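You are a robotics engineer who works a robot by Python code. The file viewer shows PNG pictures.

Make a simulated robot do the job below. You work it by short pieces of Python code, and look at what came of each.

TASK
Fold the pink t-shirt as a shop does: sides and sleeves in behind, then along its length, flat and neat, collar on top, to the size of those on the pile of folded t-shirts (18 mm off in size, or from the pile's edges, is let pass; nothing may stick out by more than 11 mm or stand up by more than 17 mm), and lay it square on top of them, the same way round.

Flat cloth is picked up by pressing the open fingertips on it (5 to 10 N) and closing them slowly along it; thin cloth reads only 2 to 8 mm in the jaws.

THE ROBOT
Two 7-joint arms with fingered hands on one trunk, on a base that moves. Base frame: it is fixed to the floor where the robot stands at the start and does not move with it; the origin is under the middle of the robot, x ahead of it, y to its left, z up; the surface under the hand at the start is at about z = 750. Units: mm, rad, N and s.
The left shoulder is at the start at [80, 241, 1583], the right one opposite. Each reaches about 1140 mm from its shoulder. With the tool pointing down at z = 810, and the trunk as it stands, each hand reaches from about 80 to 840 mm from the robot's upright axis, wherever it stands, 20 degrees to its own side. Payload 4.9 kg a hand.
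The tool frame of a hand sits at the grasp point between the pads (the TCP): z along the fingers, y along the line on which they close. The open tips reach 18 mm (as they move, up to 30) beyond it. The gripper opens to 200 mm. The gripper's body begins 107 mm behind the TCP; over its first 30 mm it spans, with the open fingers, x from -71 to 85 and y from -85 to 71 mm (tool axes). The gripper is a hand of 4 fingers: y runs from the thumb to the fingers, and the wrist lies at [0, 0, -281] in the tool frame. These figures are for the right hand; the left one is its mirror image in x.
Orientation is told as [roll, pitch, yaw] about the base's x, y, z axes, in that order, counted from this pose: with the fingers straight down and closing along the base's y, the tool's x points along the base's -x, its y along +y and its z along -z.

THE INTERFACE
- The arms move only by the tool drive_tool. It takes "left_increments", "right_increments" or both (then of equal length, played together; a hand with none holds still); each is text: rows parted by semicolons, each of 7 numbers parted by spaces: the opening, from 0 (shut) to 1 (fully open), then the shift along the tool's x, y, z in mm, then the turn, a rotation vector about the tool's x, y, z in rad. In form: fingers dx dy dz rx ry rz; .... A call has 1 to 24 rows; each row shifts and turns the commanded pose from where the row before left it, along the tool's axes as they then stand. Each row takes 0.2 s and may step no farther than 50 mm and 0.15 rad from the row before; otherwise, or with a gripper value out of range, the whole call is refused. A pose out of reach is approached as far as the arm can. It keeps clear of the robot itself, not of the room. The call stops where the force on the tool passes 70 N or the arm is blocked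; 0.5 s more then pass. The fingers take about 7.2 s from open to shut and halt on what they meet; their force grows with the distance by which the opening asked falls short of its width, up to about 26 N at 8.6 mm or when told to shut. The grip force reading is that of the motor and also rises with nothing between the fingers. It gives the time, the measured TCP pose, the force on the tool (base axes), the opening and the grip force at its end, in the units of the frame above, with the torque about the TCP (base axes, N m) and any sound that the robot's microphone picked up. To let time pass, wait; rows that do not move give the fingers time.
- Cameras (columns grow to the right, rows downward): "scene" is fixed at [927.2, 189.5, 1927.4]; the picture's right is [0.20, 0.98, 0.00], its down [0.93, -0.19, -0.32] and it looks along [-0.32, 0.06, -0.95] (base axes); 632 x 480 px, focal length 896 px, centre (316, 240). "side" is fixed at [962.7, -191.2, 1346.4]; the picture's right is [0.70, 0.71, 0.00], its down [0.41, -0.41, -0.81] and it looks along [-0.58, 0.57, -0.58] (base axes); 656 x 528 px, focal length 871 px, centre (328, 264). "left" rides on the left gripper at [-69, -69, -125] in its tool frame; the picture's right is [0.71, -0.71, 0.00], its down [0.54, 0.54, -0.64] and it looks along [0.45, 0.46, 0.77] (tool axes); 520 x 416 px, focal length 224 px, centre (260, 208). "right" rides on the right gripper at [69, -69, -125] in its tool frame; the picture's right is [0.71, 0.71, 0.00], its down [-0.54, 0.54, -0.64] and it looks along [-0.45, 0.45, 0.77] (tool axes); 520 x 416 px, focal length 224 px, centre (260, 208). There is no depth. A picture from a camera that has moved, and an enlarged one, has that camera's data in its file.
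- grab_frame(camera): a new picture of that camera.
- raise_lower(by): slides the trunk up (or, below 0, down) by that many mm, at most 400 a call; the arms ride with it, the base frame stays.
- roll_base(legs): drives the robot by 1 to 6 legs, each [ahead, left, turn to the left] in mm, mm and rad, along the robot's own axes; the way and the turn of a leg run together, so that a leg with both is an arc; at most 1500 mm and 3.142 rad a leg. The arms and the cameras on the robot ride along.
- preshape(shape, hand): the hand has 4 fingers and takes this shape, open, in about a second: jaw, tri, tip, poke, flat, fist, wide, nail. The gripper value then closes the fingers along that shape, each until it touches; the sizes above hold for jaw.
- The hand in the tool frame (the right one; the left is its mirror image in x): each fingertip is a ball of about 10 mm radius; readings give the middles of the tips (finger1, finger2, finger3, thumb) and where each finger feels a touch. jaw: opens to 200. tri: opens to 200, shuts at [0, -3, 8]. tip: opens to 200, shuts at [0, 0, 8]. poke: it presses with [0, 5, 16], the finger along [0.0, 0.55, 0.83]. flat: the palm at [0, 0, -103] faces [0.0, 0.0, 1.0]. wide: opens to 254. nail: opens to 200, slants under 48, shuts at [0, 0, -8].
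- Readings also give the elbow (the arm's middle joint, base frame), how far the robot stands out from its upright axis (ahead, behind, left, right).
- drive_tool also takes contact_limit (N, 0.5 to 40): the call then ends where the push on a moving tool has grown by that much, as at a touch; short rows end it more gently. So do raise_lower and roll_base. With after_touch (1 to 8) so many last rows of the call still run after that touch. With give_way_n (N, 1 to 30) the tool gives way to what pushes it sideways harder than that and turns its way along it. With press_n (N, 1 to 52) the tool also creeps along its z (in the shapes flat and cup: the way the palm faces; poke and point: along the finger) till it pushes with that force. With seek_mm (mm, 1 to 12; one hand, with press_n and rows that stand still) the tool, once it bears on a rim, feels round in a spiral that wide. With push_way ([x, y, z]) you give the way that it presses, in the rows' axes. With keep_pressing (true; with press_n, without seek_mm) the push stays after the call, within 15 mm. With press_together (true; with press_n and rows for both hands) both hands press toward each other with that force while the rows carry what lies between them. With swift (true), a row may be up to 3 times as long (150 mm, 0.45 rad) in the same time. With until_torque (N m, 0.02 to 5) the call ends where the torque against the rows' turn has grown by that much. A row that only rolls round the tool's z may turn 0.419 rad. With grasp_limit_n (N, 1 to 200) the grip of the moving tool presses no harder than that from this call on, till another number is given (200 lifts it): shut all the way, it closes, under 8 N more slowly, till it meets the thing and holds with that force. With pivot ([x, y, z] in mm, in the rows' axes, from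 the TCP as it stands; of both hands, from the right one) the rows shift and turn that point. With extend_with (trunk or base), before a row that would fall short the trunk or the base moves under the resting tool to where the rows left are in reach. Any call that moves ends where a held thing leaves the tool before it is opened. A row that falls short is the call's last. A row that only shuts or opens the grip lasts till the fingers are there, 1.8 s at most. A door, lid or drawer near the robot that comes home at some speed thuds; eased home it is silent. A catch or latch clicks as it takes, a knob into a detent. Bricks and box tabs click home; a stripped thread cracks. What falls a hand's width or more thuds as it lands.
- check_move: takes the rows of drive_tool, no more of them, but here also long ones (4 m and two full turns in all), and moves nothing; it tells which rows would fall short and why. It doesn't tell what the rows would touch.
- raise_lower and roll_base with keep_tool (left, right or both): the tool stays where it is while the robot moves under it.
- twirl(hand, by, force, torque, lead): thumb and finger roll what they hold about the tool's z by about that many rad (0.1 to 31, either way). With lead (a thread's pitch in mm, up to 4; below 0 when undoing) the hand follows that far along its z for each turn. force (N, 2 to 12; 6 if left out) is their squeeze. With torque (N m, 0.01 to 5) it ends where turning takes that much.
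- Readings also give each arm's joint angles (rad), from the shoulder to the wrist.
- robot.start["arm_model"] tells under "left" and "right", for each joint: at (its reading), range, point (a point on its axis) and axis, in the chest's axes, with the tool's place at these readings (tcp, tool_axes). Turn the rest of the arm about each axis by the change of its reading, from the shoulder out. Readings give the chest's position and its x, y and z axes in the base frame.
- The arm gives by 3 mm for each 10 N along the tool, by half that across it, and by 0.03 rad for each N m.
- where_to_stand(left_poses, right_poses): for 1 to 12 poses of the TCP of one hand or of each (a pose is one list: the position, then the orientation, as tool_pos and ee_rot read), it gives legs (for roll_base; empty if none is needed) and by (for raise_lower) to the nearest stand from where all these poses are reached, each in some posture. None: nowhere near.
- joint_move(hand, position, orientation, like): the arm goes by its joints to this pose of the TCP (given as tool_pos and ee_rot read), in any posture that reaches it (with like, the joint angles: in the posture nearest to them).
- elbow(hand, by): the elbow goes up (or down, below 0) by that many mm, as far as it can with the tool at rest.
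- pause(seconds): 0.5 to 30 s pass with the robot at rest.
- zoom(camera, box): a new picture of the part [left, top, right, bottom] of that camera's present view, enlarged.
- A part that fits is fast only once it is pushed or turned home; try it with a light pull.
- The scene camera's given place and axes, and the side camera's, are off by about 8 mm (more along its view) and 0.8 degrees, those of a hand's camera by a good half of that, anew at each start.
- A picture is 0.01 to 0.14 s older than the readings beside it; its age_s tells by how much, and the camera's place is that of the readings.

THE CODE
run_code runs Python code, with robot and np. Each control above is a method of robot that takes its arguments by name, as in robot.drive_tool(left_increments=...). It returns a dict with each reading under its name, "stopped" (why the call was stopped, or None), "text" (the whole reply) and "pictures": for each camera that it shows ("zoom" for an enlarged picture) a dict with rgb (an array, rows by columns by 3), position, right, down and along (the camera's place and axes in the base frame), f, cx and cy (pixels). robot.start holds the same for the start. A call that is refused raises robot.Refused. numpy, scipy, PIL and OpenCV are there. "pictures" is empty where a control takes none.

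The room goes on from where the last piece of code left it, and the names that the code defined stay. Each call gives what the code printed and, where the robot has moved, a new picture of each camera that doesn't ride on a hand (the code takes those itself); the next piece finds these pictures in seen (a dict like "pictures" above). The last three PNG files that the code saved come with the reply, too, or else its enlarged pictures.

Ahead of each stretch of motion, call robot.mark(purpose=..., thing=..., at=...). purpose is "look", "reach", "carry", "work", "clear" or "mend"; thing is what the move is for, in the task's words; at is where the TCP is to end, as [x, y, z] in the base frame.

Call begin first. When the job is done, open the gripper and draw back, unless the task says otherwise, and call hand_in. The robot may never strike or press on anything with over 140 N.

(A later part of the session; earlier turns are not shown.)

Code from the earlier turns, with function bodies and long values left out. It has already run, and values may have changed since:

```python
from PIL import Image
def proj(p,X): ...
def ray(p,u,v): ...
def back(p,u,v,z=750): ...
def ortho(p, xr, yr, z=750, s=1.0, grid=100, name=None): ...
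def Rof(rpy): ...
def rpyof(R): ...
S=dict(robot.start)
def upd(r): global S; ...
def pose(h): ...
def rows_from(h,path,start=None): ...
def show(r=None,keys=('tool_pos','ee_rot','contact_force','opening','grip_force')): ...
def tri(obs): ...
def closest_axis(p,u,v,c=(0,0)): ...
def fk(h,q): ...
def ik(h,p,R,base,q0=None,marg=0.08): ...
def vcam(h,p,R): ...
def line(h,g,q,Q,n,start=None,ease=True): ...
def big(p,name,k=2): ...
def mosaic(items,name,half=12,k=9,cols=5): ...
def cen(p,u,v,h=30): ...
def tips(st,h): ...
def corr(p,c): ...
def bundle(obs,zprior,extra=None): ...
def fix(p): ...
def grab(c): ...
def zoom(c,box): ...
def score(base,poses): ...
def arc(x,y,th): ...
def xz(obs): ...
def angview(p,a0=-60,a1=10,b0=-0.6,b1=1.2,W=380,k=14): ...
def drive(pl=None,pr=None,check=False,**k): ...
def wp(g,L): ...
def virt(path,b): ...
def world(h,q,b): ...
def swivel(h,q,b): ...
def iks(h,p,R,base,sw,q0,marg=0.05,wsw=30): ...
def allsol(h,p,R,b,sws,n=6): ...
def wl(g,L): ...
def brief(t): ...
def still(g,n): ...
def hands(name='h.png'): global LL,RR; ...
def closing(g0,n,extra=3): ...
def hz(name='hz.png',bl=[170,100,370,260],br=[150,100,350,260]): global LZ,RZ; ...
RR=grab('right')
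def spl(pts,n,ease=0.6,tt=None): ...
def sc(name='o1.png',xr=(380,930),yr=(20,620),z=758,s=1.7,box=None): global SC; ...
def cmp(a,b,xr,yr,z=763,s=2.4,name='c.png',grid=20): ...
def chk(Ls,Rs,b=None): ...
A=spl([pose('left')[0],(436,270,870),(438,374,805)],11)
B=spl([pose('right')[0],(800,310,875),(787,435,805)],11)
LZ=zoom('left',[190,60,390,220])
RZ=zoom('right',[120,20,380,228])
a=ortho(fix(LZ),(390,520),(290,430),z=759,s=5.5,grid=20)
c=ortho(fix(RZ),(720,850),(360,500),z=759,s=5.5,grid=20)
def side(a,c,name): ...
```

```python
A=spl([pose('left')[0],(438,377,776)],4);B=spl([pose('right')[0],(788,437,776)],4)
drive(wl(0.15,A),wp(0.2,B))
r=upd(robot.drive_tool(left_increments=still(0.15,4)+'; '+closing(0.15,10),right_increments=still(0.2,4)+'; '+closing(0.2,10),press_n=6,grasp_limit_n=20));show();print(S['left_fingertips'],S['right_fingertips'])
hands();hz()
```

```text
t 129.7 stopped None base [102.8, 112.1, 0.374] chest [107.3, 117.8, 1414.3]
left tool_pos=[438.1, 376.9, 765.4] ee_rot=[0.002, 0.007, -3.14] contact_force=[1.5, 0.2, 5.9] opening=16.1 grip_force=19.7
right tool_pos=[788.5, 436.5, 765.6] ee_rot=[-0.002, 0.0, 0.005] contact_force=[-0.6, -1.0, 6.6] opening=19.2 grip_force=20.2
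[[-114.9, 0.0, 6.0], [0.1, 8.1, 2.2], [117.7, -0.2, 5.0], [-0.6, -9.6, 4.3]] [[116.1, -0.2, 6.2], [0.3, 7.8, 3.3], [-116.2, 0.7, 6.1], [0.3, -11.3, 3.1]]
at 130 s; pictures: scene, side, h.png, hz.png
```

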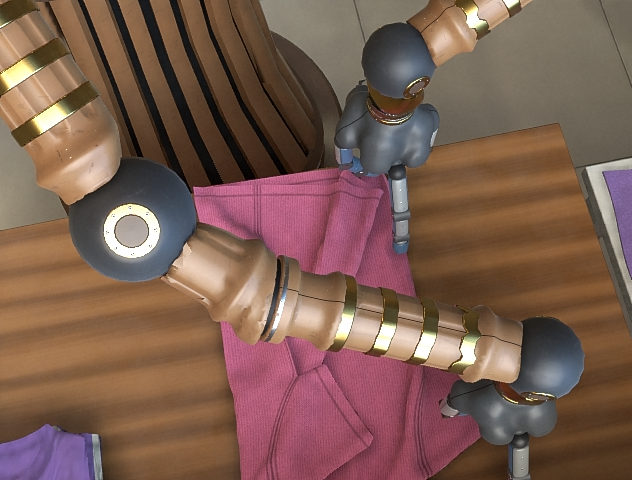

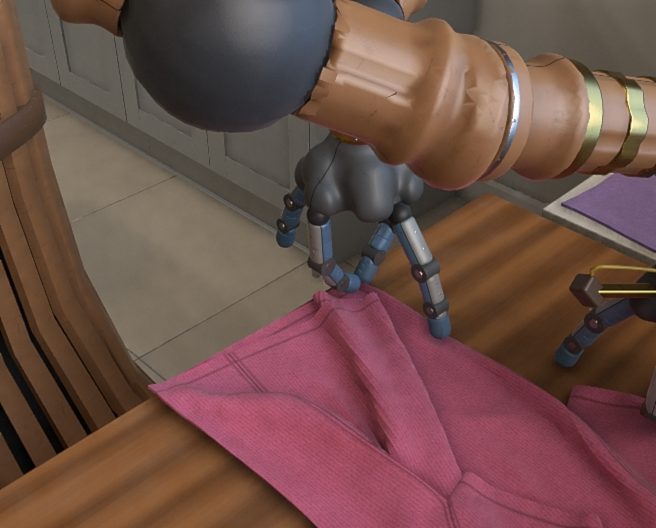

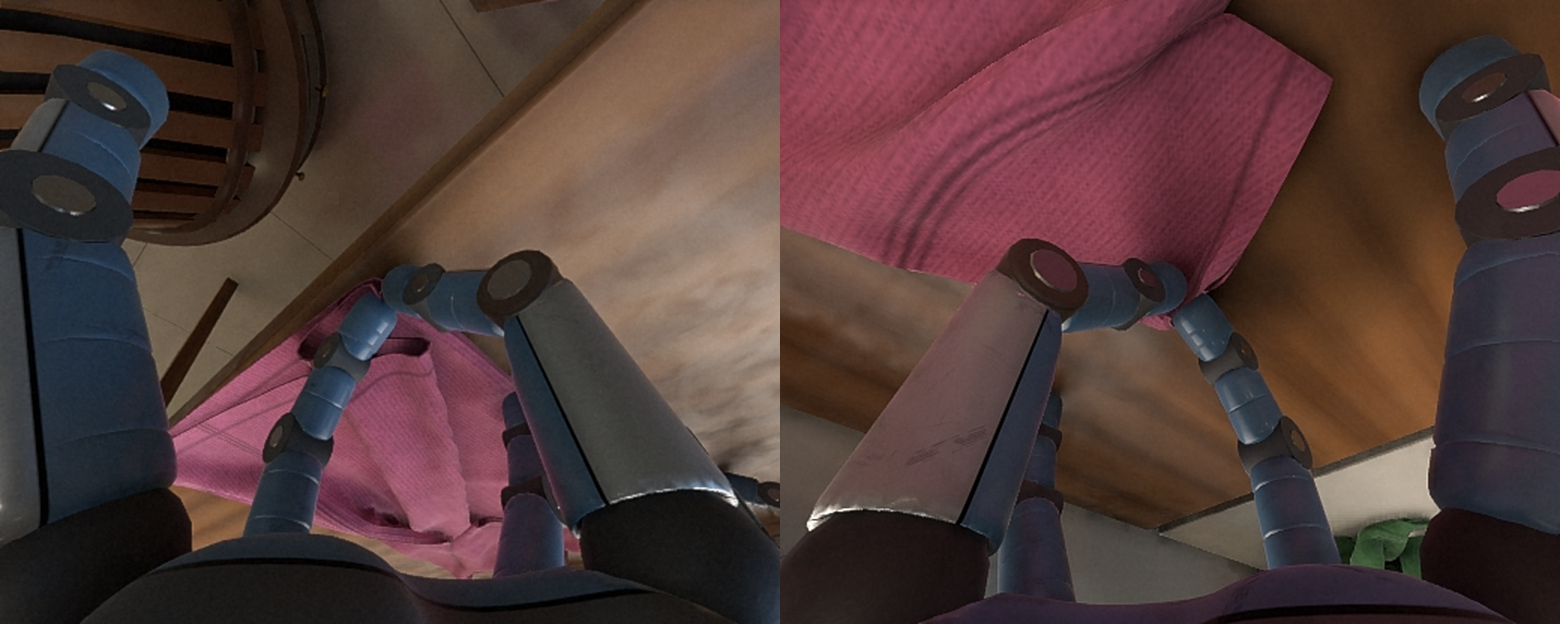

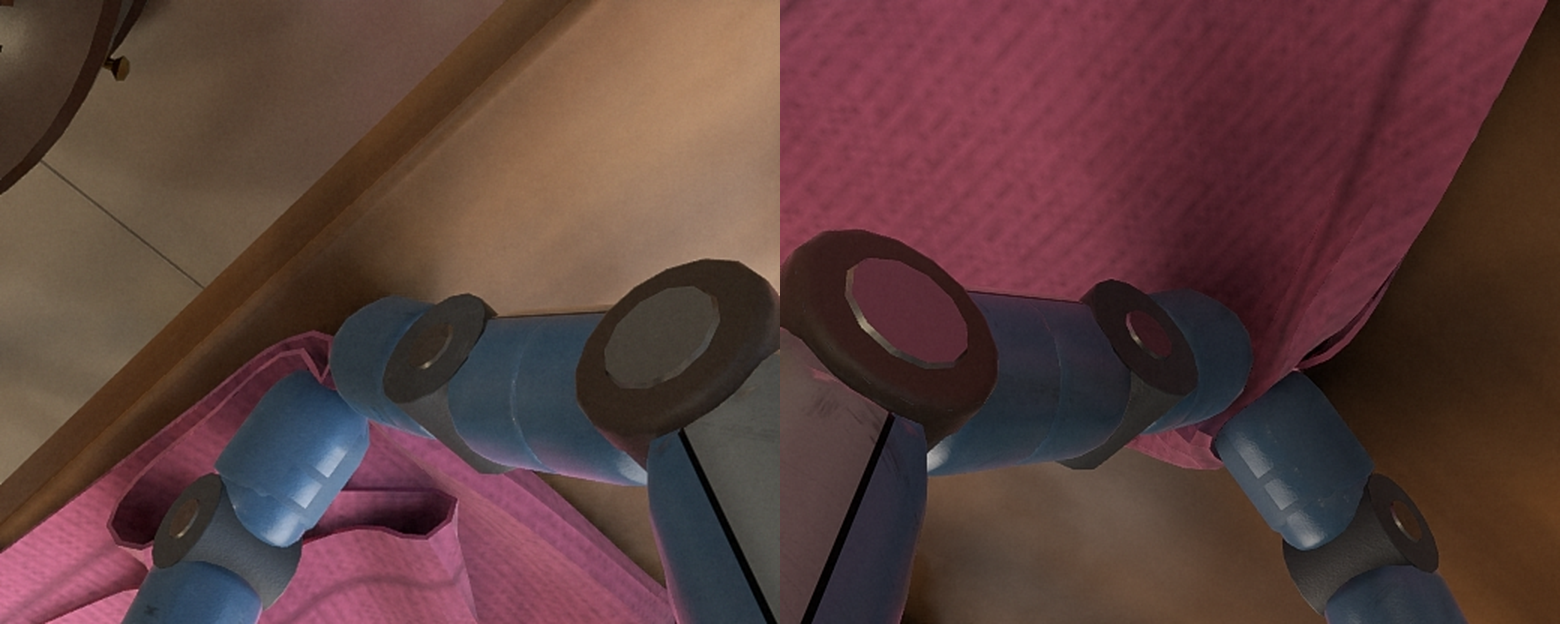

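```python
robot.mark(purpose='mend',thing='pink t-shirt, hang it open',at=[803,85,1288])
tt=[0,0.2,0.45,0.73,1]
A=spl([pose('left')[0],(441,362,825),(446,300,935),(446,205,1065),(446,88,1200)],24,tt=tt)
B=spl([pose('right')[0],(795,395,895),(803,305,1022),(803,205,1153),(803,88,1288)],24,tt=tt)
print(np.linalg.norm(A-B,axis=1).round(0))
drive(wl(0,A),wp(0,B));show();hands()
```

```text
[356. 356. 357. 358. 360. 362. 364. 365. 366. 367. 367. 368. 368. 368.
 368. 368. 368. 368. 368. 368. 368. 368. 368. 368.]
t 135.7 stopped None base [102.8, 112.1, 0.374] chest [109.5, 114.1, 1413.0]
left tool_pos=[447.3, 86.1, 1196.8] ee_rot=[-0.004, -0.01, 3.135] contact_force=[0.2, -0.4, -0.7] opening=16.0 grip_force=20.1
right tool_pos=[801.1, 87.3, 1285.0] ee_rot=[0.0, 0.002, -0.003] contact_force=[-0.2, -0.4, -1.7] opening=18.6 grip_force=20.1
at 136 s; pictures: scene, side, h.png
```

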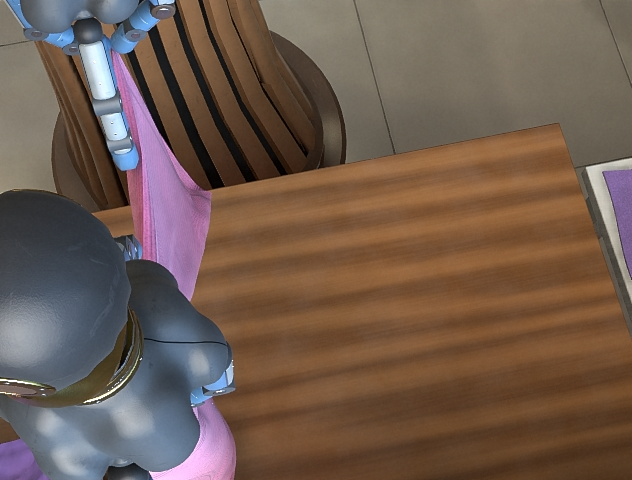

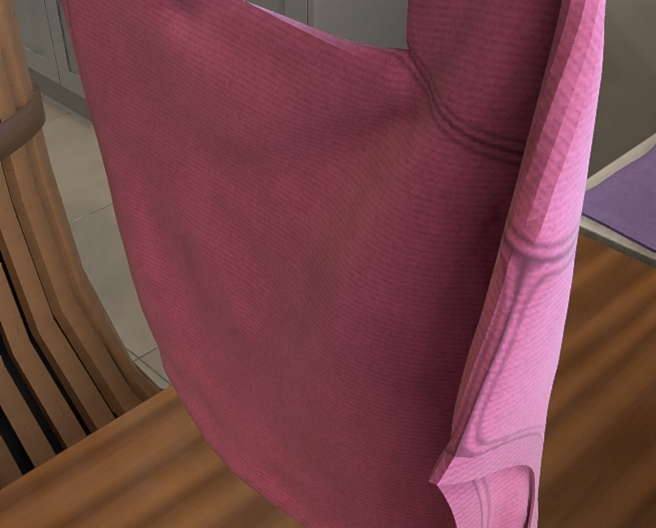

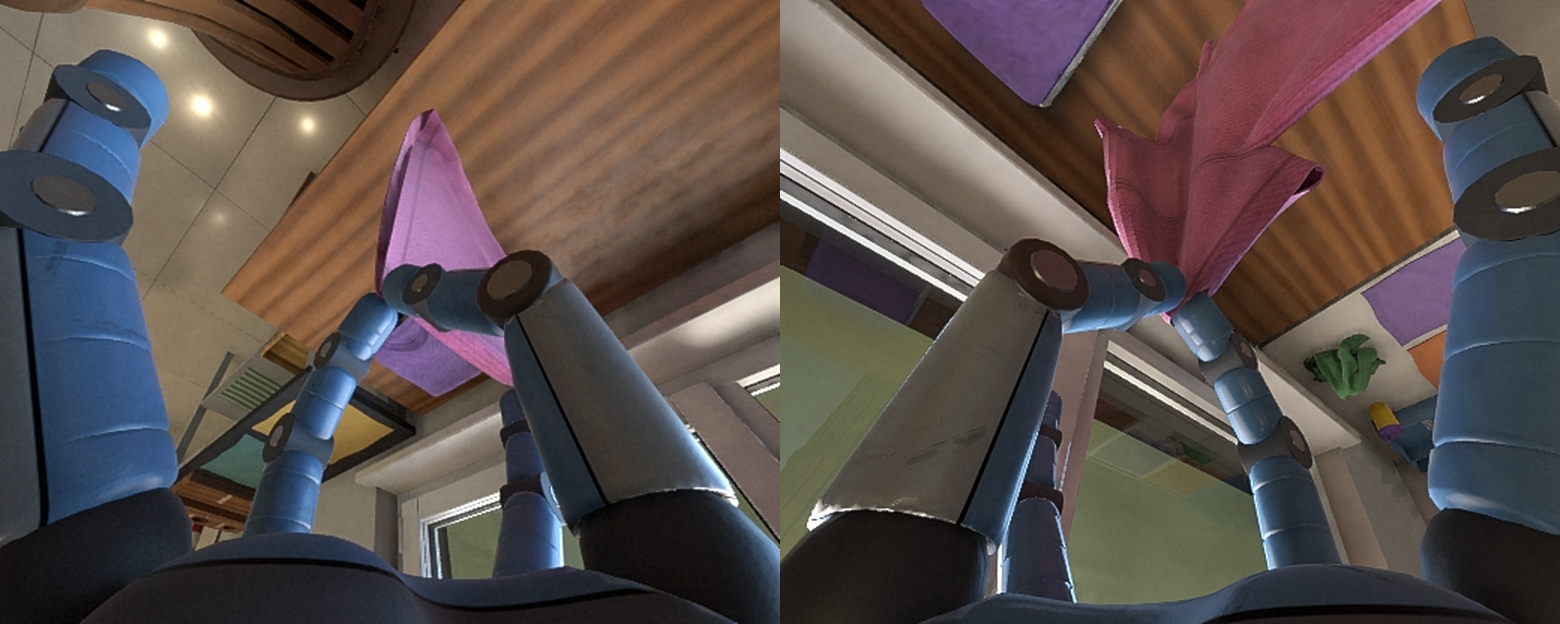

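```python
SDh=grab('side');RZ=zoom('right',[170,0,390,176]);big(RZ,'r.png')
print('neck',tri([(fix(SDh),431,480),(fix(RR),211.5,80)]))
print('armpit',tri([(fix(SDh),410,50),(fix(RR),327,96)]))
SZ=zoom('scene',[120,380,260,480]);big(SZ,'s.png',1)
```

```text
neck (array([ 824.8,   10.4, 1066.1]), [1.8, 1.8])
armpit (array([ 731.6,   90.6, 1200.9]), [0.4, 0.4])
at 137 s; pictures: r.png, s.png
```

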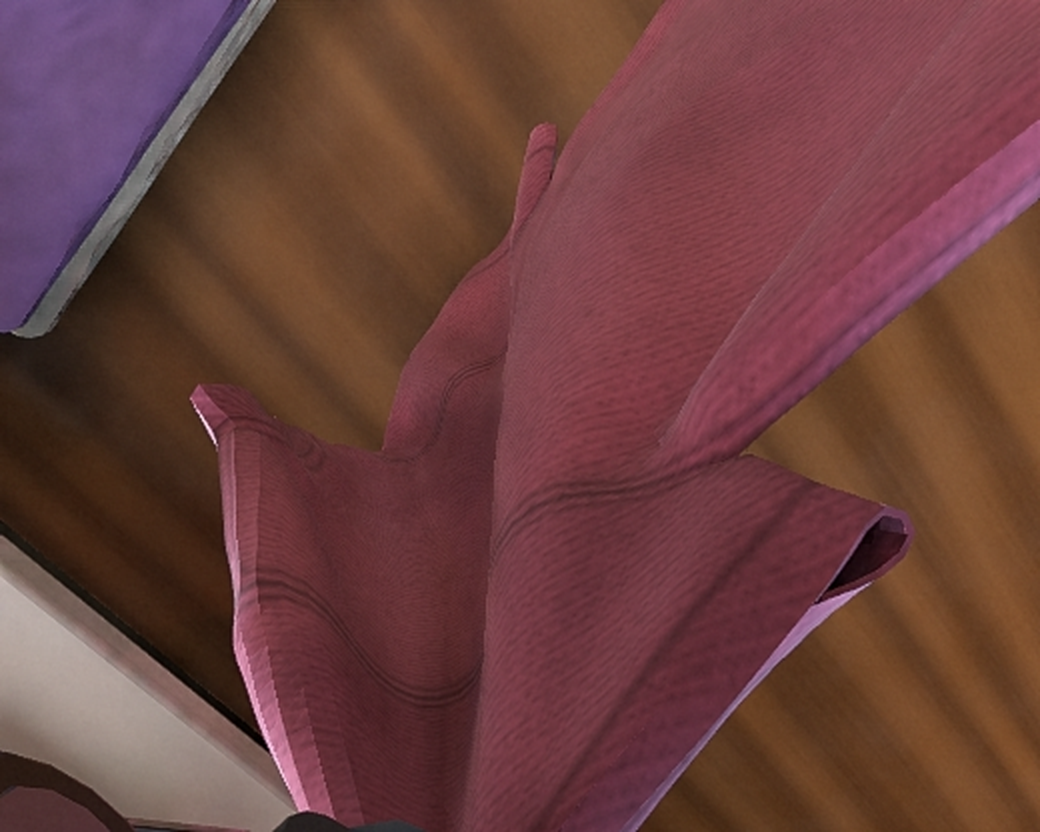

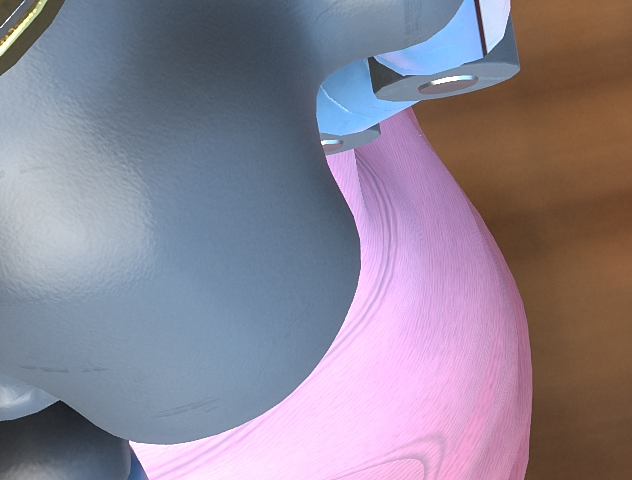

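```python
robot.mark(purpose='mend',thing='pink t-shirt, lay it flat face down',at=[805,400,990])
A=spl([pose('left')[0],(447,160,1135),(447,270,1035),(447,395,915)],16,ease=0.5)
B=spl([pose('right')[0],(805,160,1205),(806,270,1108),(806,400,995)],16,ease=0.5)
drive(wl(0,A),wp(0,B));show();hands();sc()
```

```text
t 141.4 stopped None base [102.8, 112.1, 0.376] chest [108.9, 118.1, 1414.4]
left tool_pos=[447.4, 395.3, 914.5] ee_rot=[0.003, 0.002, -3.14] contact_force=[0.1, 0.4, -0.1] opening=16.0 grip_force=20.0
right tool_pos=[806.2, 401.2, 995.8] ee_rot=[0.002, -0.005, 0.005] contact_force=[-1.0, 0.4, -1.1] opening=18.6 grip_force=19.7
at 142 s; pictures: scene, side, h.png, o1.png
```

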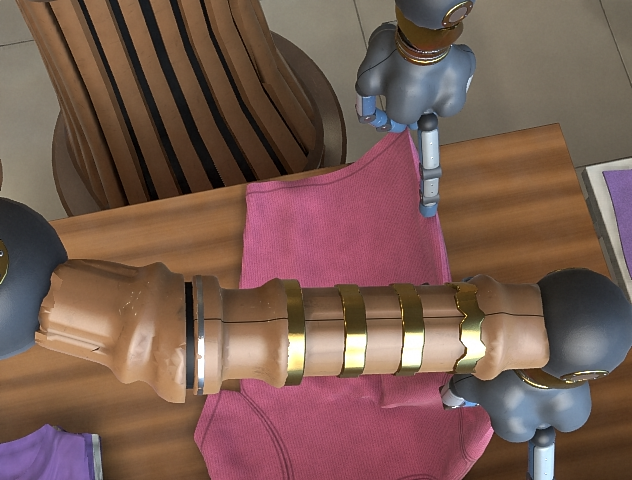

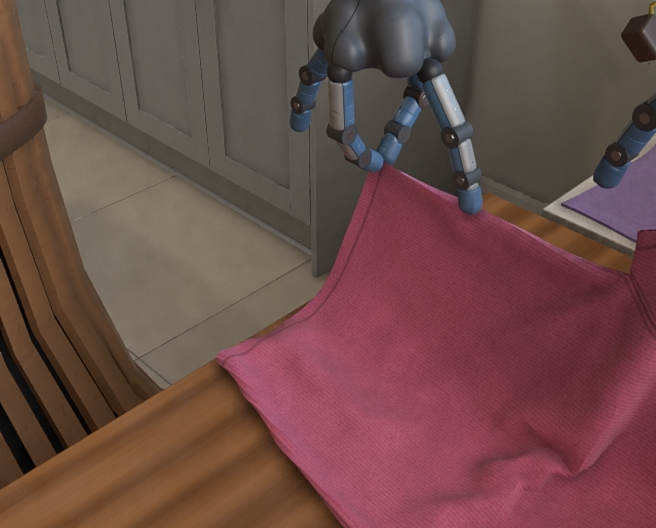

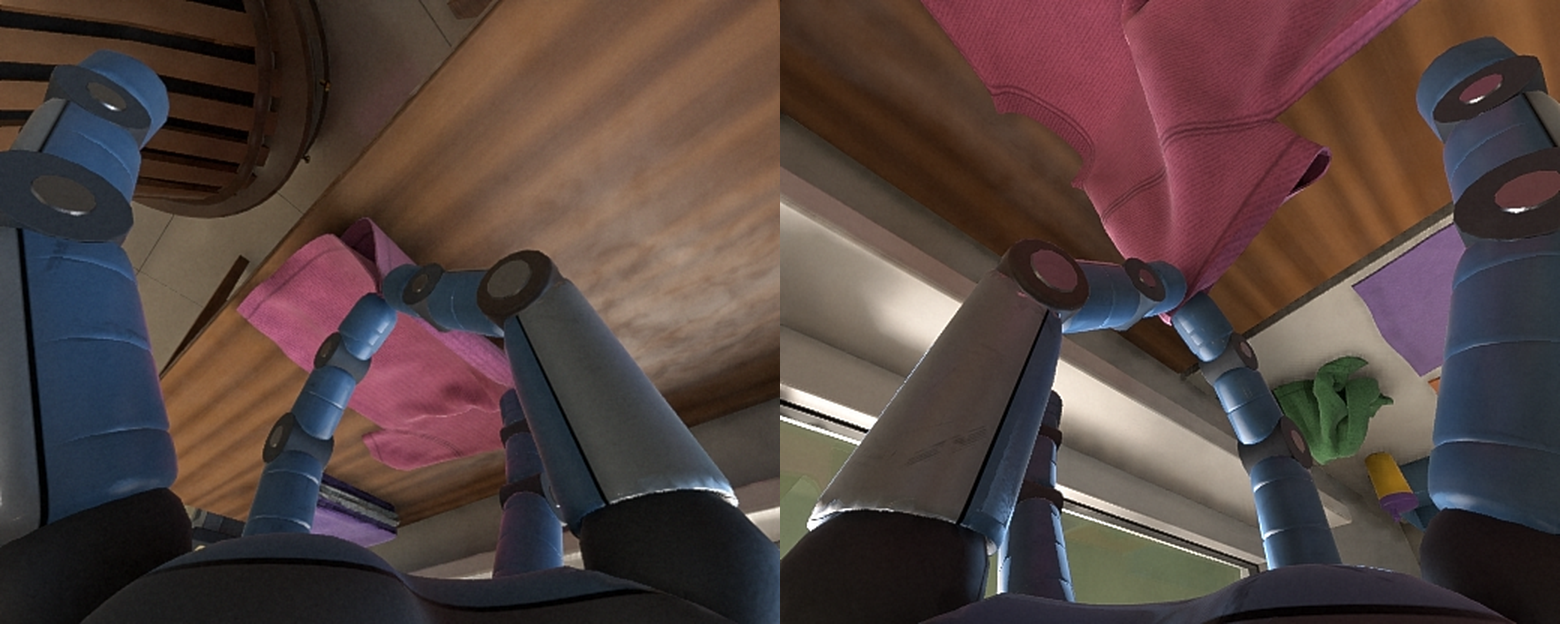

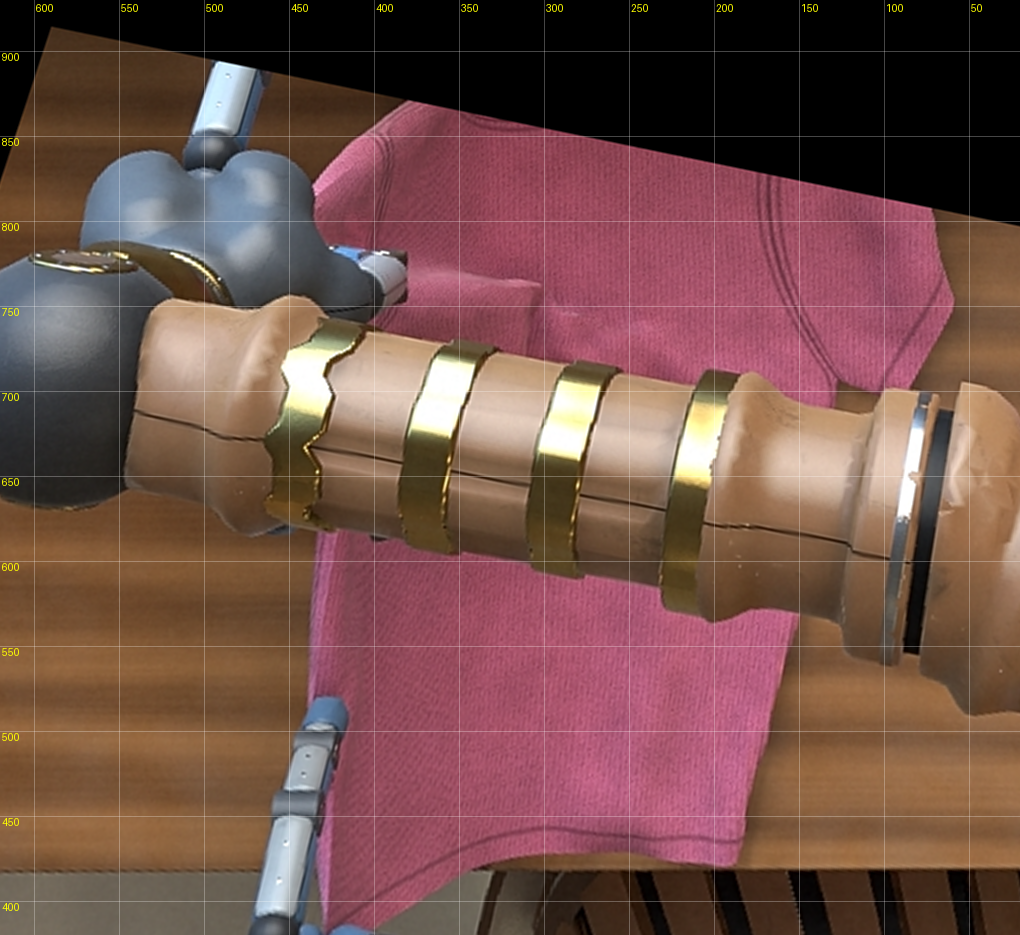

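```python
LZ=zoom('left',[145,130,345,330]);big(LZ,'l.png')
SZ=zoom('side',[200,300,480,528]);big(SZ,'s.png',2)
SZ2=zoom('scene',[170,370,320,480]);big(SZ2,'s2.png',1)
```

```text
at 142 s; pictures: l.png, s.png, s2.png
```

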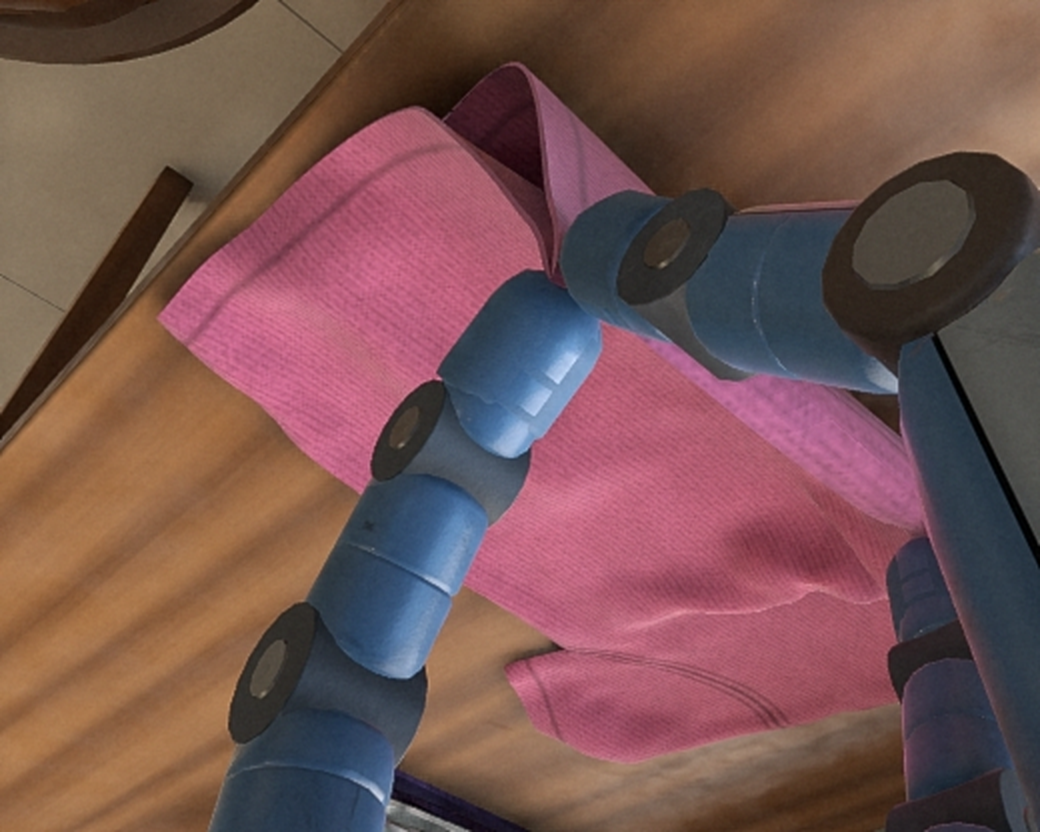

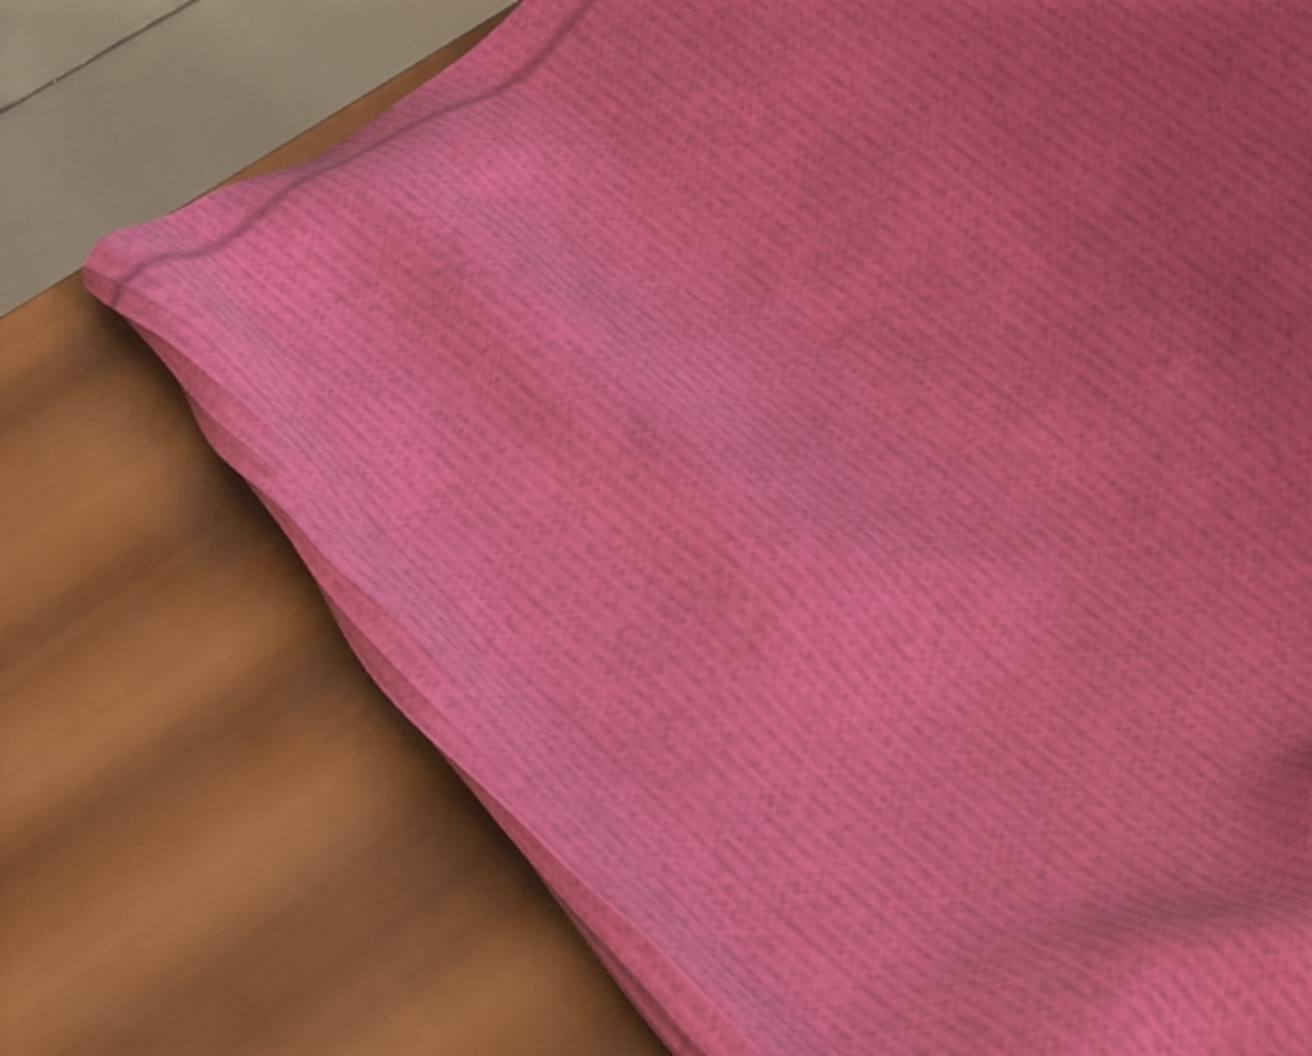

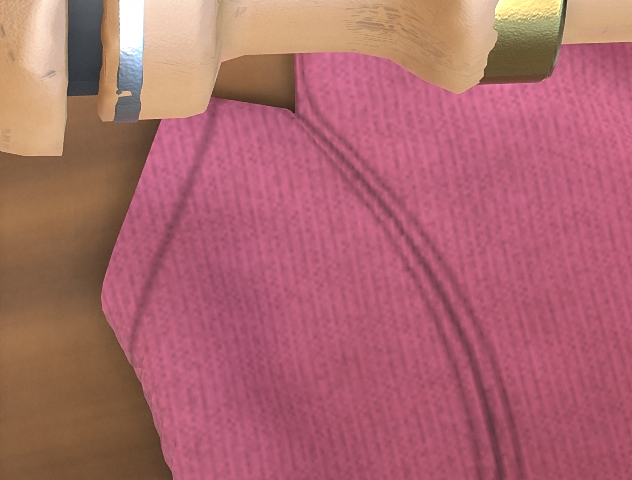

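```python
A=spl([pose('left')[0],(447,290,1020),(447,170,1140),(447,80,1245)],16,ease=0.7)
B=spl([pose('right')[0],(806,285,1102),(806,150,1222),(806,45,1328)],16,ease=0.7)
t=brief(drive(wl(0,A),wp(0,B),check=True));print(t)
if t==['every row is in reach']:
    robot.mark(purpose='mend',thing='pink t-shirt, hang it clear of the table',at=[806,45,1328])
    drive(wl(0,A),wp(0,B));show();hands()
```

```text
['every row is in reach']
t 146.2 stopped None base [102.8, 112.1, 0.374] chest [109.3, 113.9, 1414.0]
left tool_pos=[446.6, 79.6, 1244.6] ee_rot=[-0.005, -0.003, -3.14] contact_force=[-0.1, -0.2, -0.6] opening=16.0 grip_force=20.3
right tool_pos=[805.0, 45.0, 1328.3] ee_rot=[-0.003, 0.002, -0.003] contact_force=[-1.0, -0.5, -1.5] opening=18.6 grip_force=19.8
at 146 s; pictures: scene, side, h.png
```

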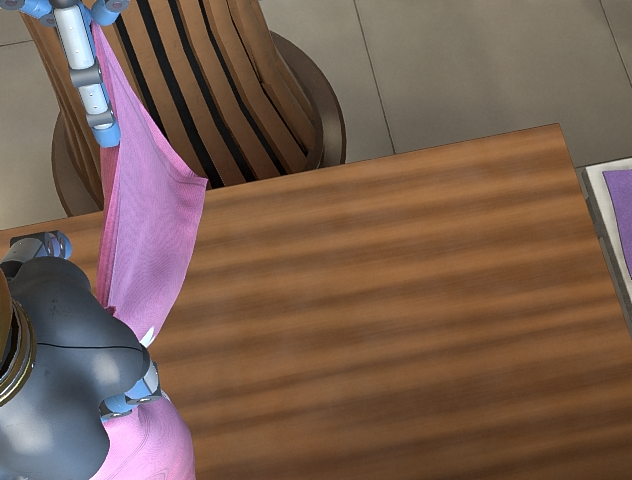

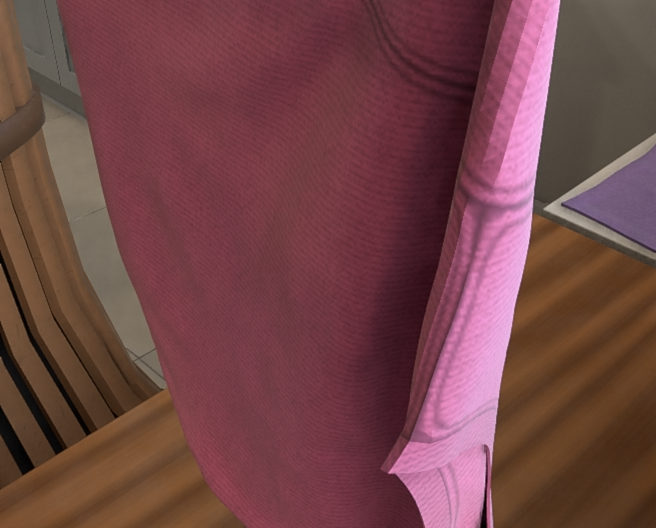

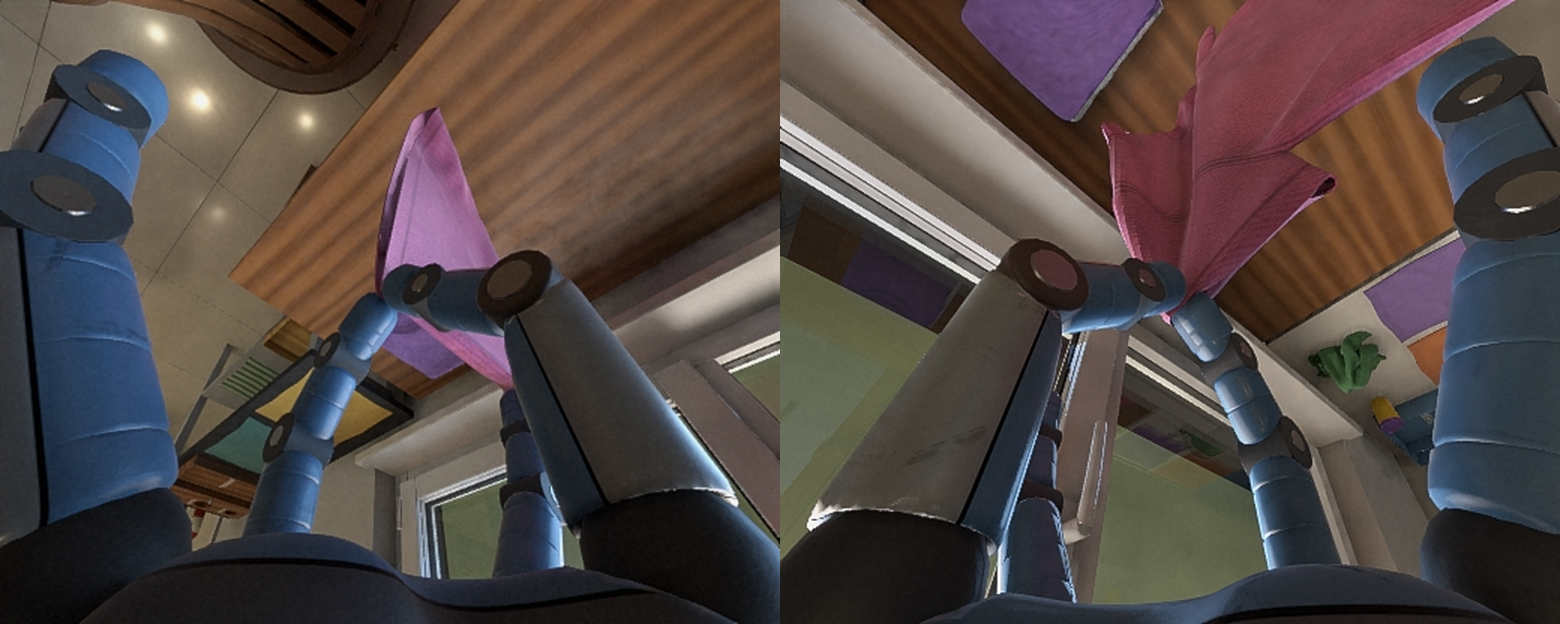

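```python
SCh=grab('scene');LZ=zoom('left',[240,50,340,130]);RZ=zoom('right',[230,0,350,96])
print('hem corner',tri([(fix(SCh),208,179),(fix(LL),439/1.5,108/1.5)]))
side(Image.fromarray(LZ['rgb']).resize((780,624)),Image.fromarray(RZ['rgb']).resize((780,624)),'h2.png')
for z in (760,780,800,820): print(z,back(fix(RR),(1213-780)/1.5,28/1.5,z).round())
```

```text
hem corner (array([466.6, 142.7, 903.8]), [1.3, 1.3])
760 [691.  14. 760.]
780 [693.  13. 780.]
800 [694.  12. 800.]
820 [695.  11. 820.]
at 148 s; pictures: h2.png
```

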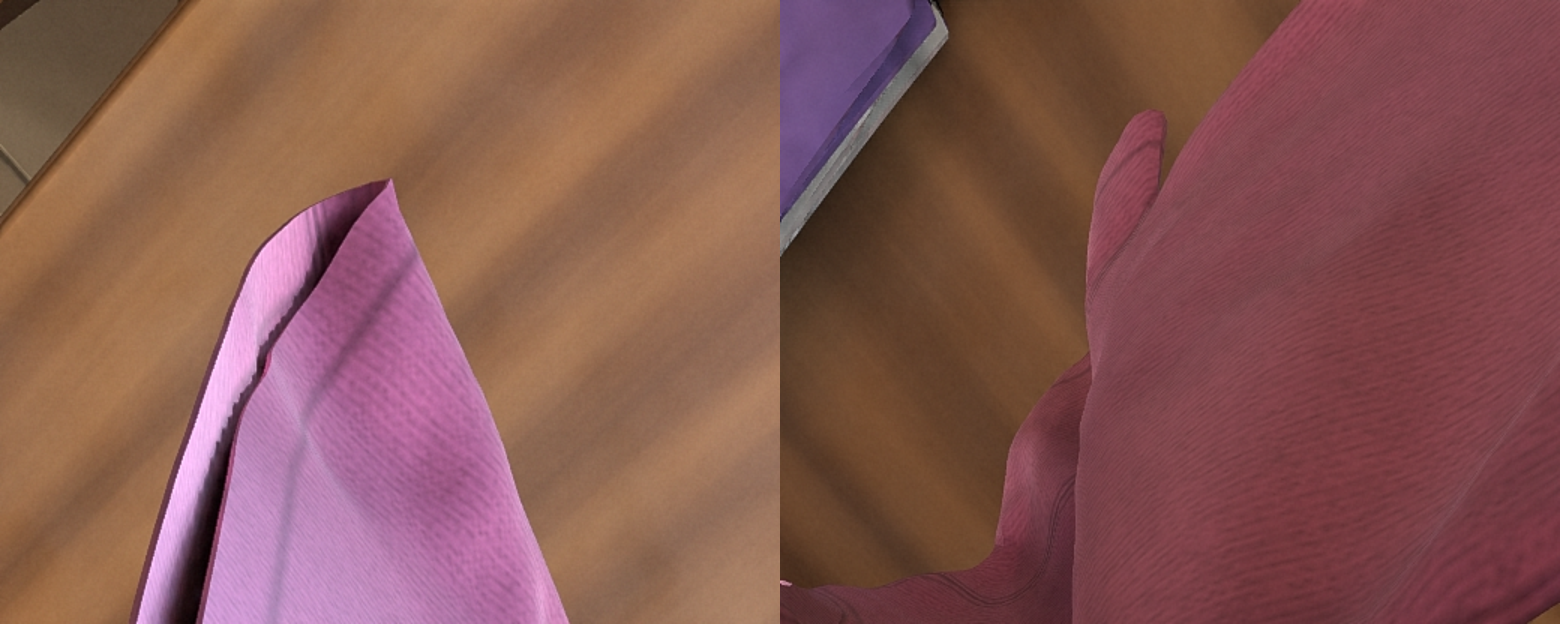

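```python
def keepd(A,B,d):
    A=A.copy();A[:,0]=B[:,0]-np.sqrt(d*d-(A[:,1]-B[:,1])**2-(A[:,2]-B[:,2])**2);return A
robot.mark(purpose='mend',thing='pink t-shirt, lay it flat face down',at=[806,215,1205])
tt=[0,0.2,0.55,1]
B=spl([pose('right')[0],(805,48,1298),(806,135,1276),(806,218,1205)],14,tt=tt,ease=0.4)
A=keepd(spl([pose('left')[0],(447,75,1216),(447,85,1195),(447,115,1125)],14,tt=tt,ease=0.4),B,369)
print(A[-1]);drive(wl(0,A),wp(0,B));show();hands()
SZ=zoom('scene',[130,330,330,480]);big(SZ,'s.png',1)
```

```text
[ 460.8159911  115.        1125.       ]
t 151.4 stopped None base [102.8, 112.1, 0.374] chest [109.9, 115.6, 1413.3]
left tool_pos=[460.7, 114.8, 1124.7] ee_rot=[0.005, 0.002, -3.14] contact_force=[0.4, -1.2, 0.1] opening=16.0 grip_force=19.8
right tool_pos=[806.4, 219.0, 1205.1] ee_rot=[-0.002, 0.002, -0.003] contact_force=[-0.7, -1.1, -1.8] opening=18.6 grip_force=20.1
at 152 s; pictures: scene, side, h.png, s.png
```

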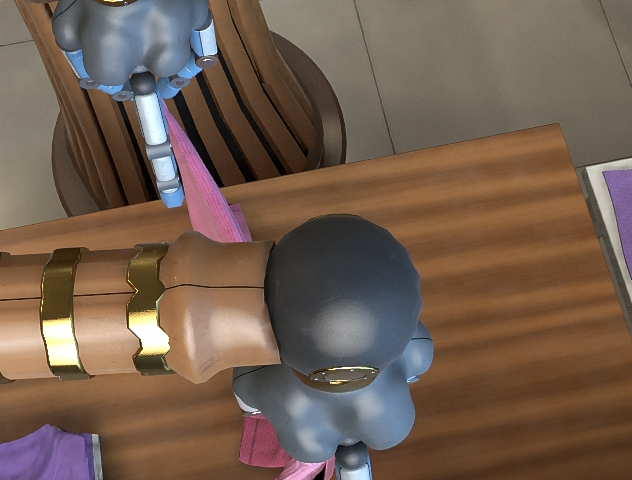

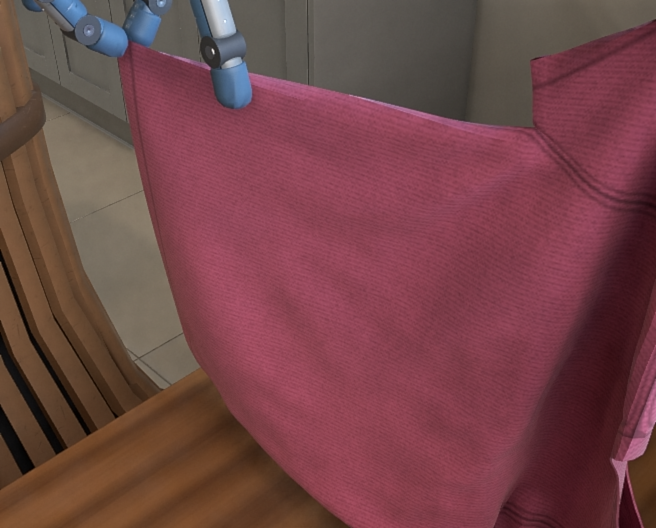

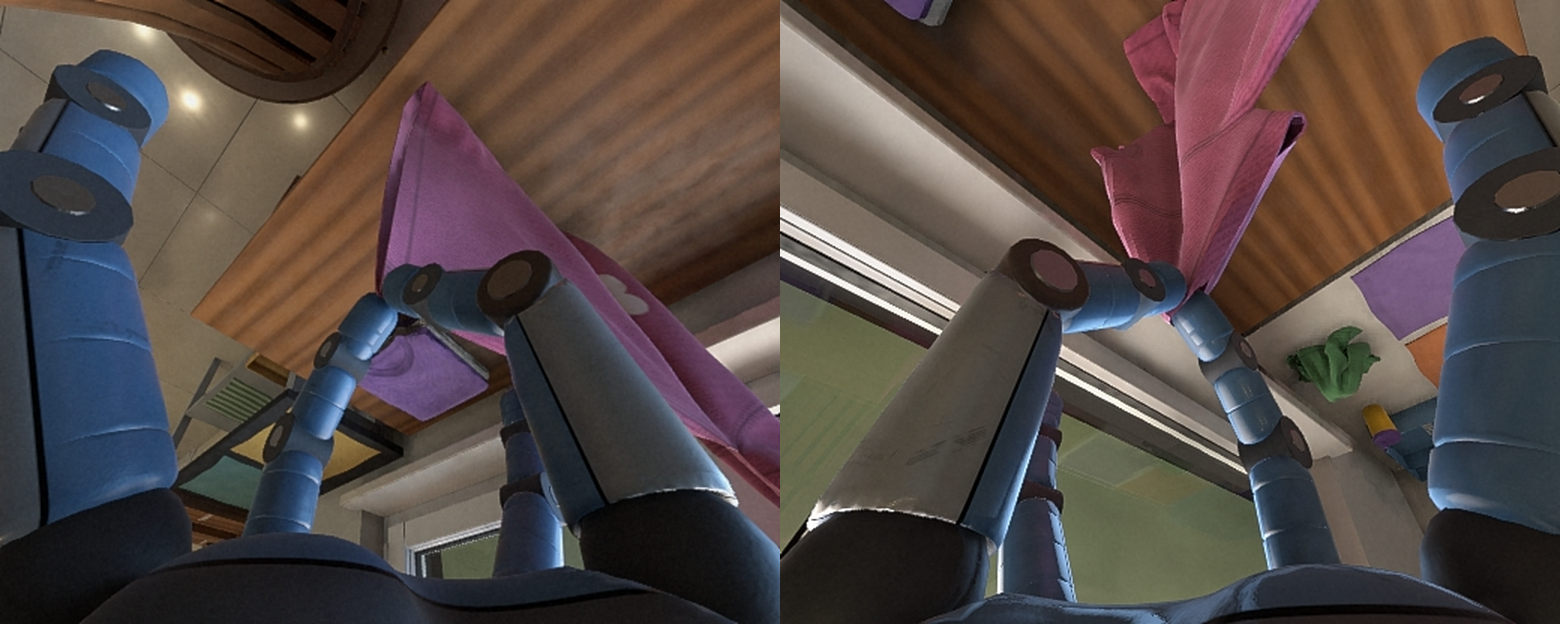

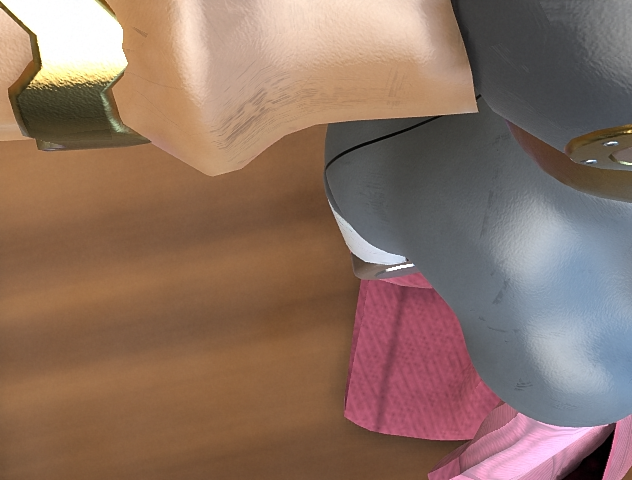

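```python
SCh=grab('scene');LZ=zoom('left',[235,35,345,123]);RZ=zoom('right',[195,0,325,104])
print('hem corner',tri([(fix(SCh),240,204),(fix(LL),427/1.5,81/1.5)]))
print('tip',back(fix(SZ),345,417,758).round())
side(Image.fromarray(LZ['rgb']).resize((780,624)),Image.fromarray(RZ['rgb']).resize((780,624)),'h2.png')
```

```text
hem corner (array([453.4, 177.9, 770.8]), [5.1, 5.1])
tip [791. 111. 758.]
at 154 s; pictures: h2.png
```

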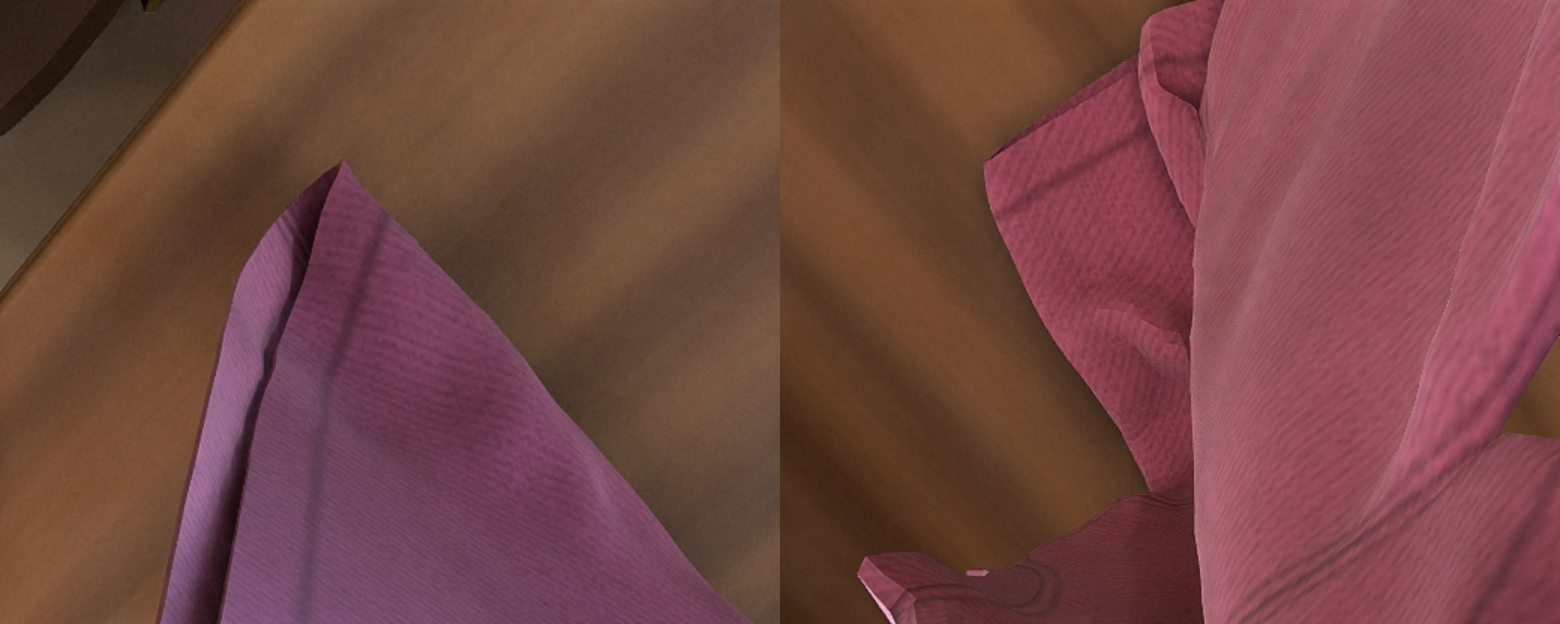

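```python
tt=[0,0.22,1]
B=spl([pose('right')[0],(806,232,1188),(806,290,1163)],12,tt=tt,ease=0.4)
A=keepd(spl([pose('left')[0],(447,135,1099),(447,272,1078)],12,tt=tt,ease=0.4),B,369)
drive(wl(0,A),wp(0,B));show();hands()
LZ=zoom('left',[205,35,365,163]);SZ=zoom('side',[200,280,500,520])
side(Image.fromarray(LZ['rgb']).resize((780,624)),Image.fromarray(SZ['rgb']).resize((780,624)),'h2.png')
```

```text
t 157.3 stopped None base [102.8, 112.1, 0.376] chest [109.3, 116.8, 1413.5]
left tool_pos=[448.8, 272.4, 1078.4] ee_rot=[-0.004, 0.002, -3.14] contact_force=[-0.7, -1.1, -2.6] opening=16.0 grip_force=19.5
right tool_pos=[805.7, 290.2, 1163.5] ee_rot=[0.002, 0.0, 0.003] contact_force=[-0.9, -0.9, -2.7] opening=18.6 grip_force=20.2
at 158 s; pictures: scene, side, h.png, h2.png
```

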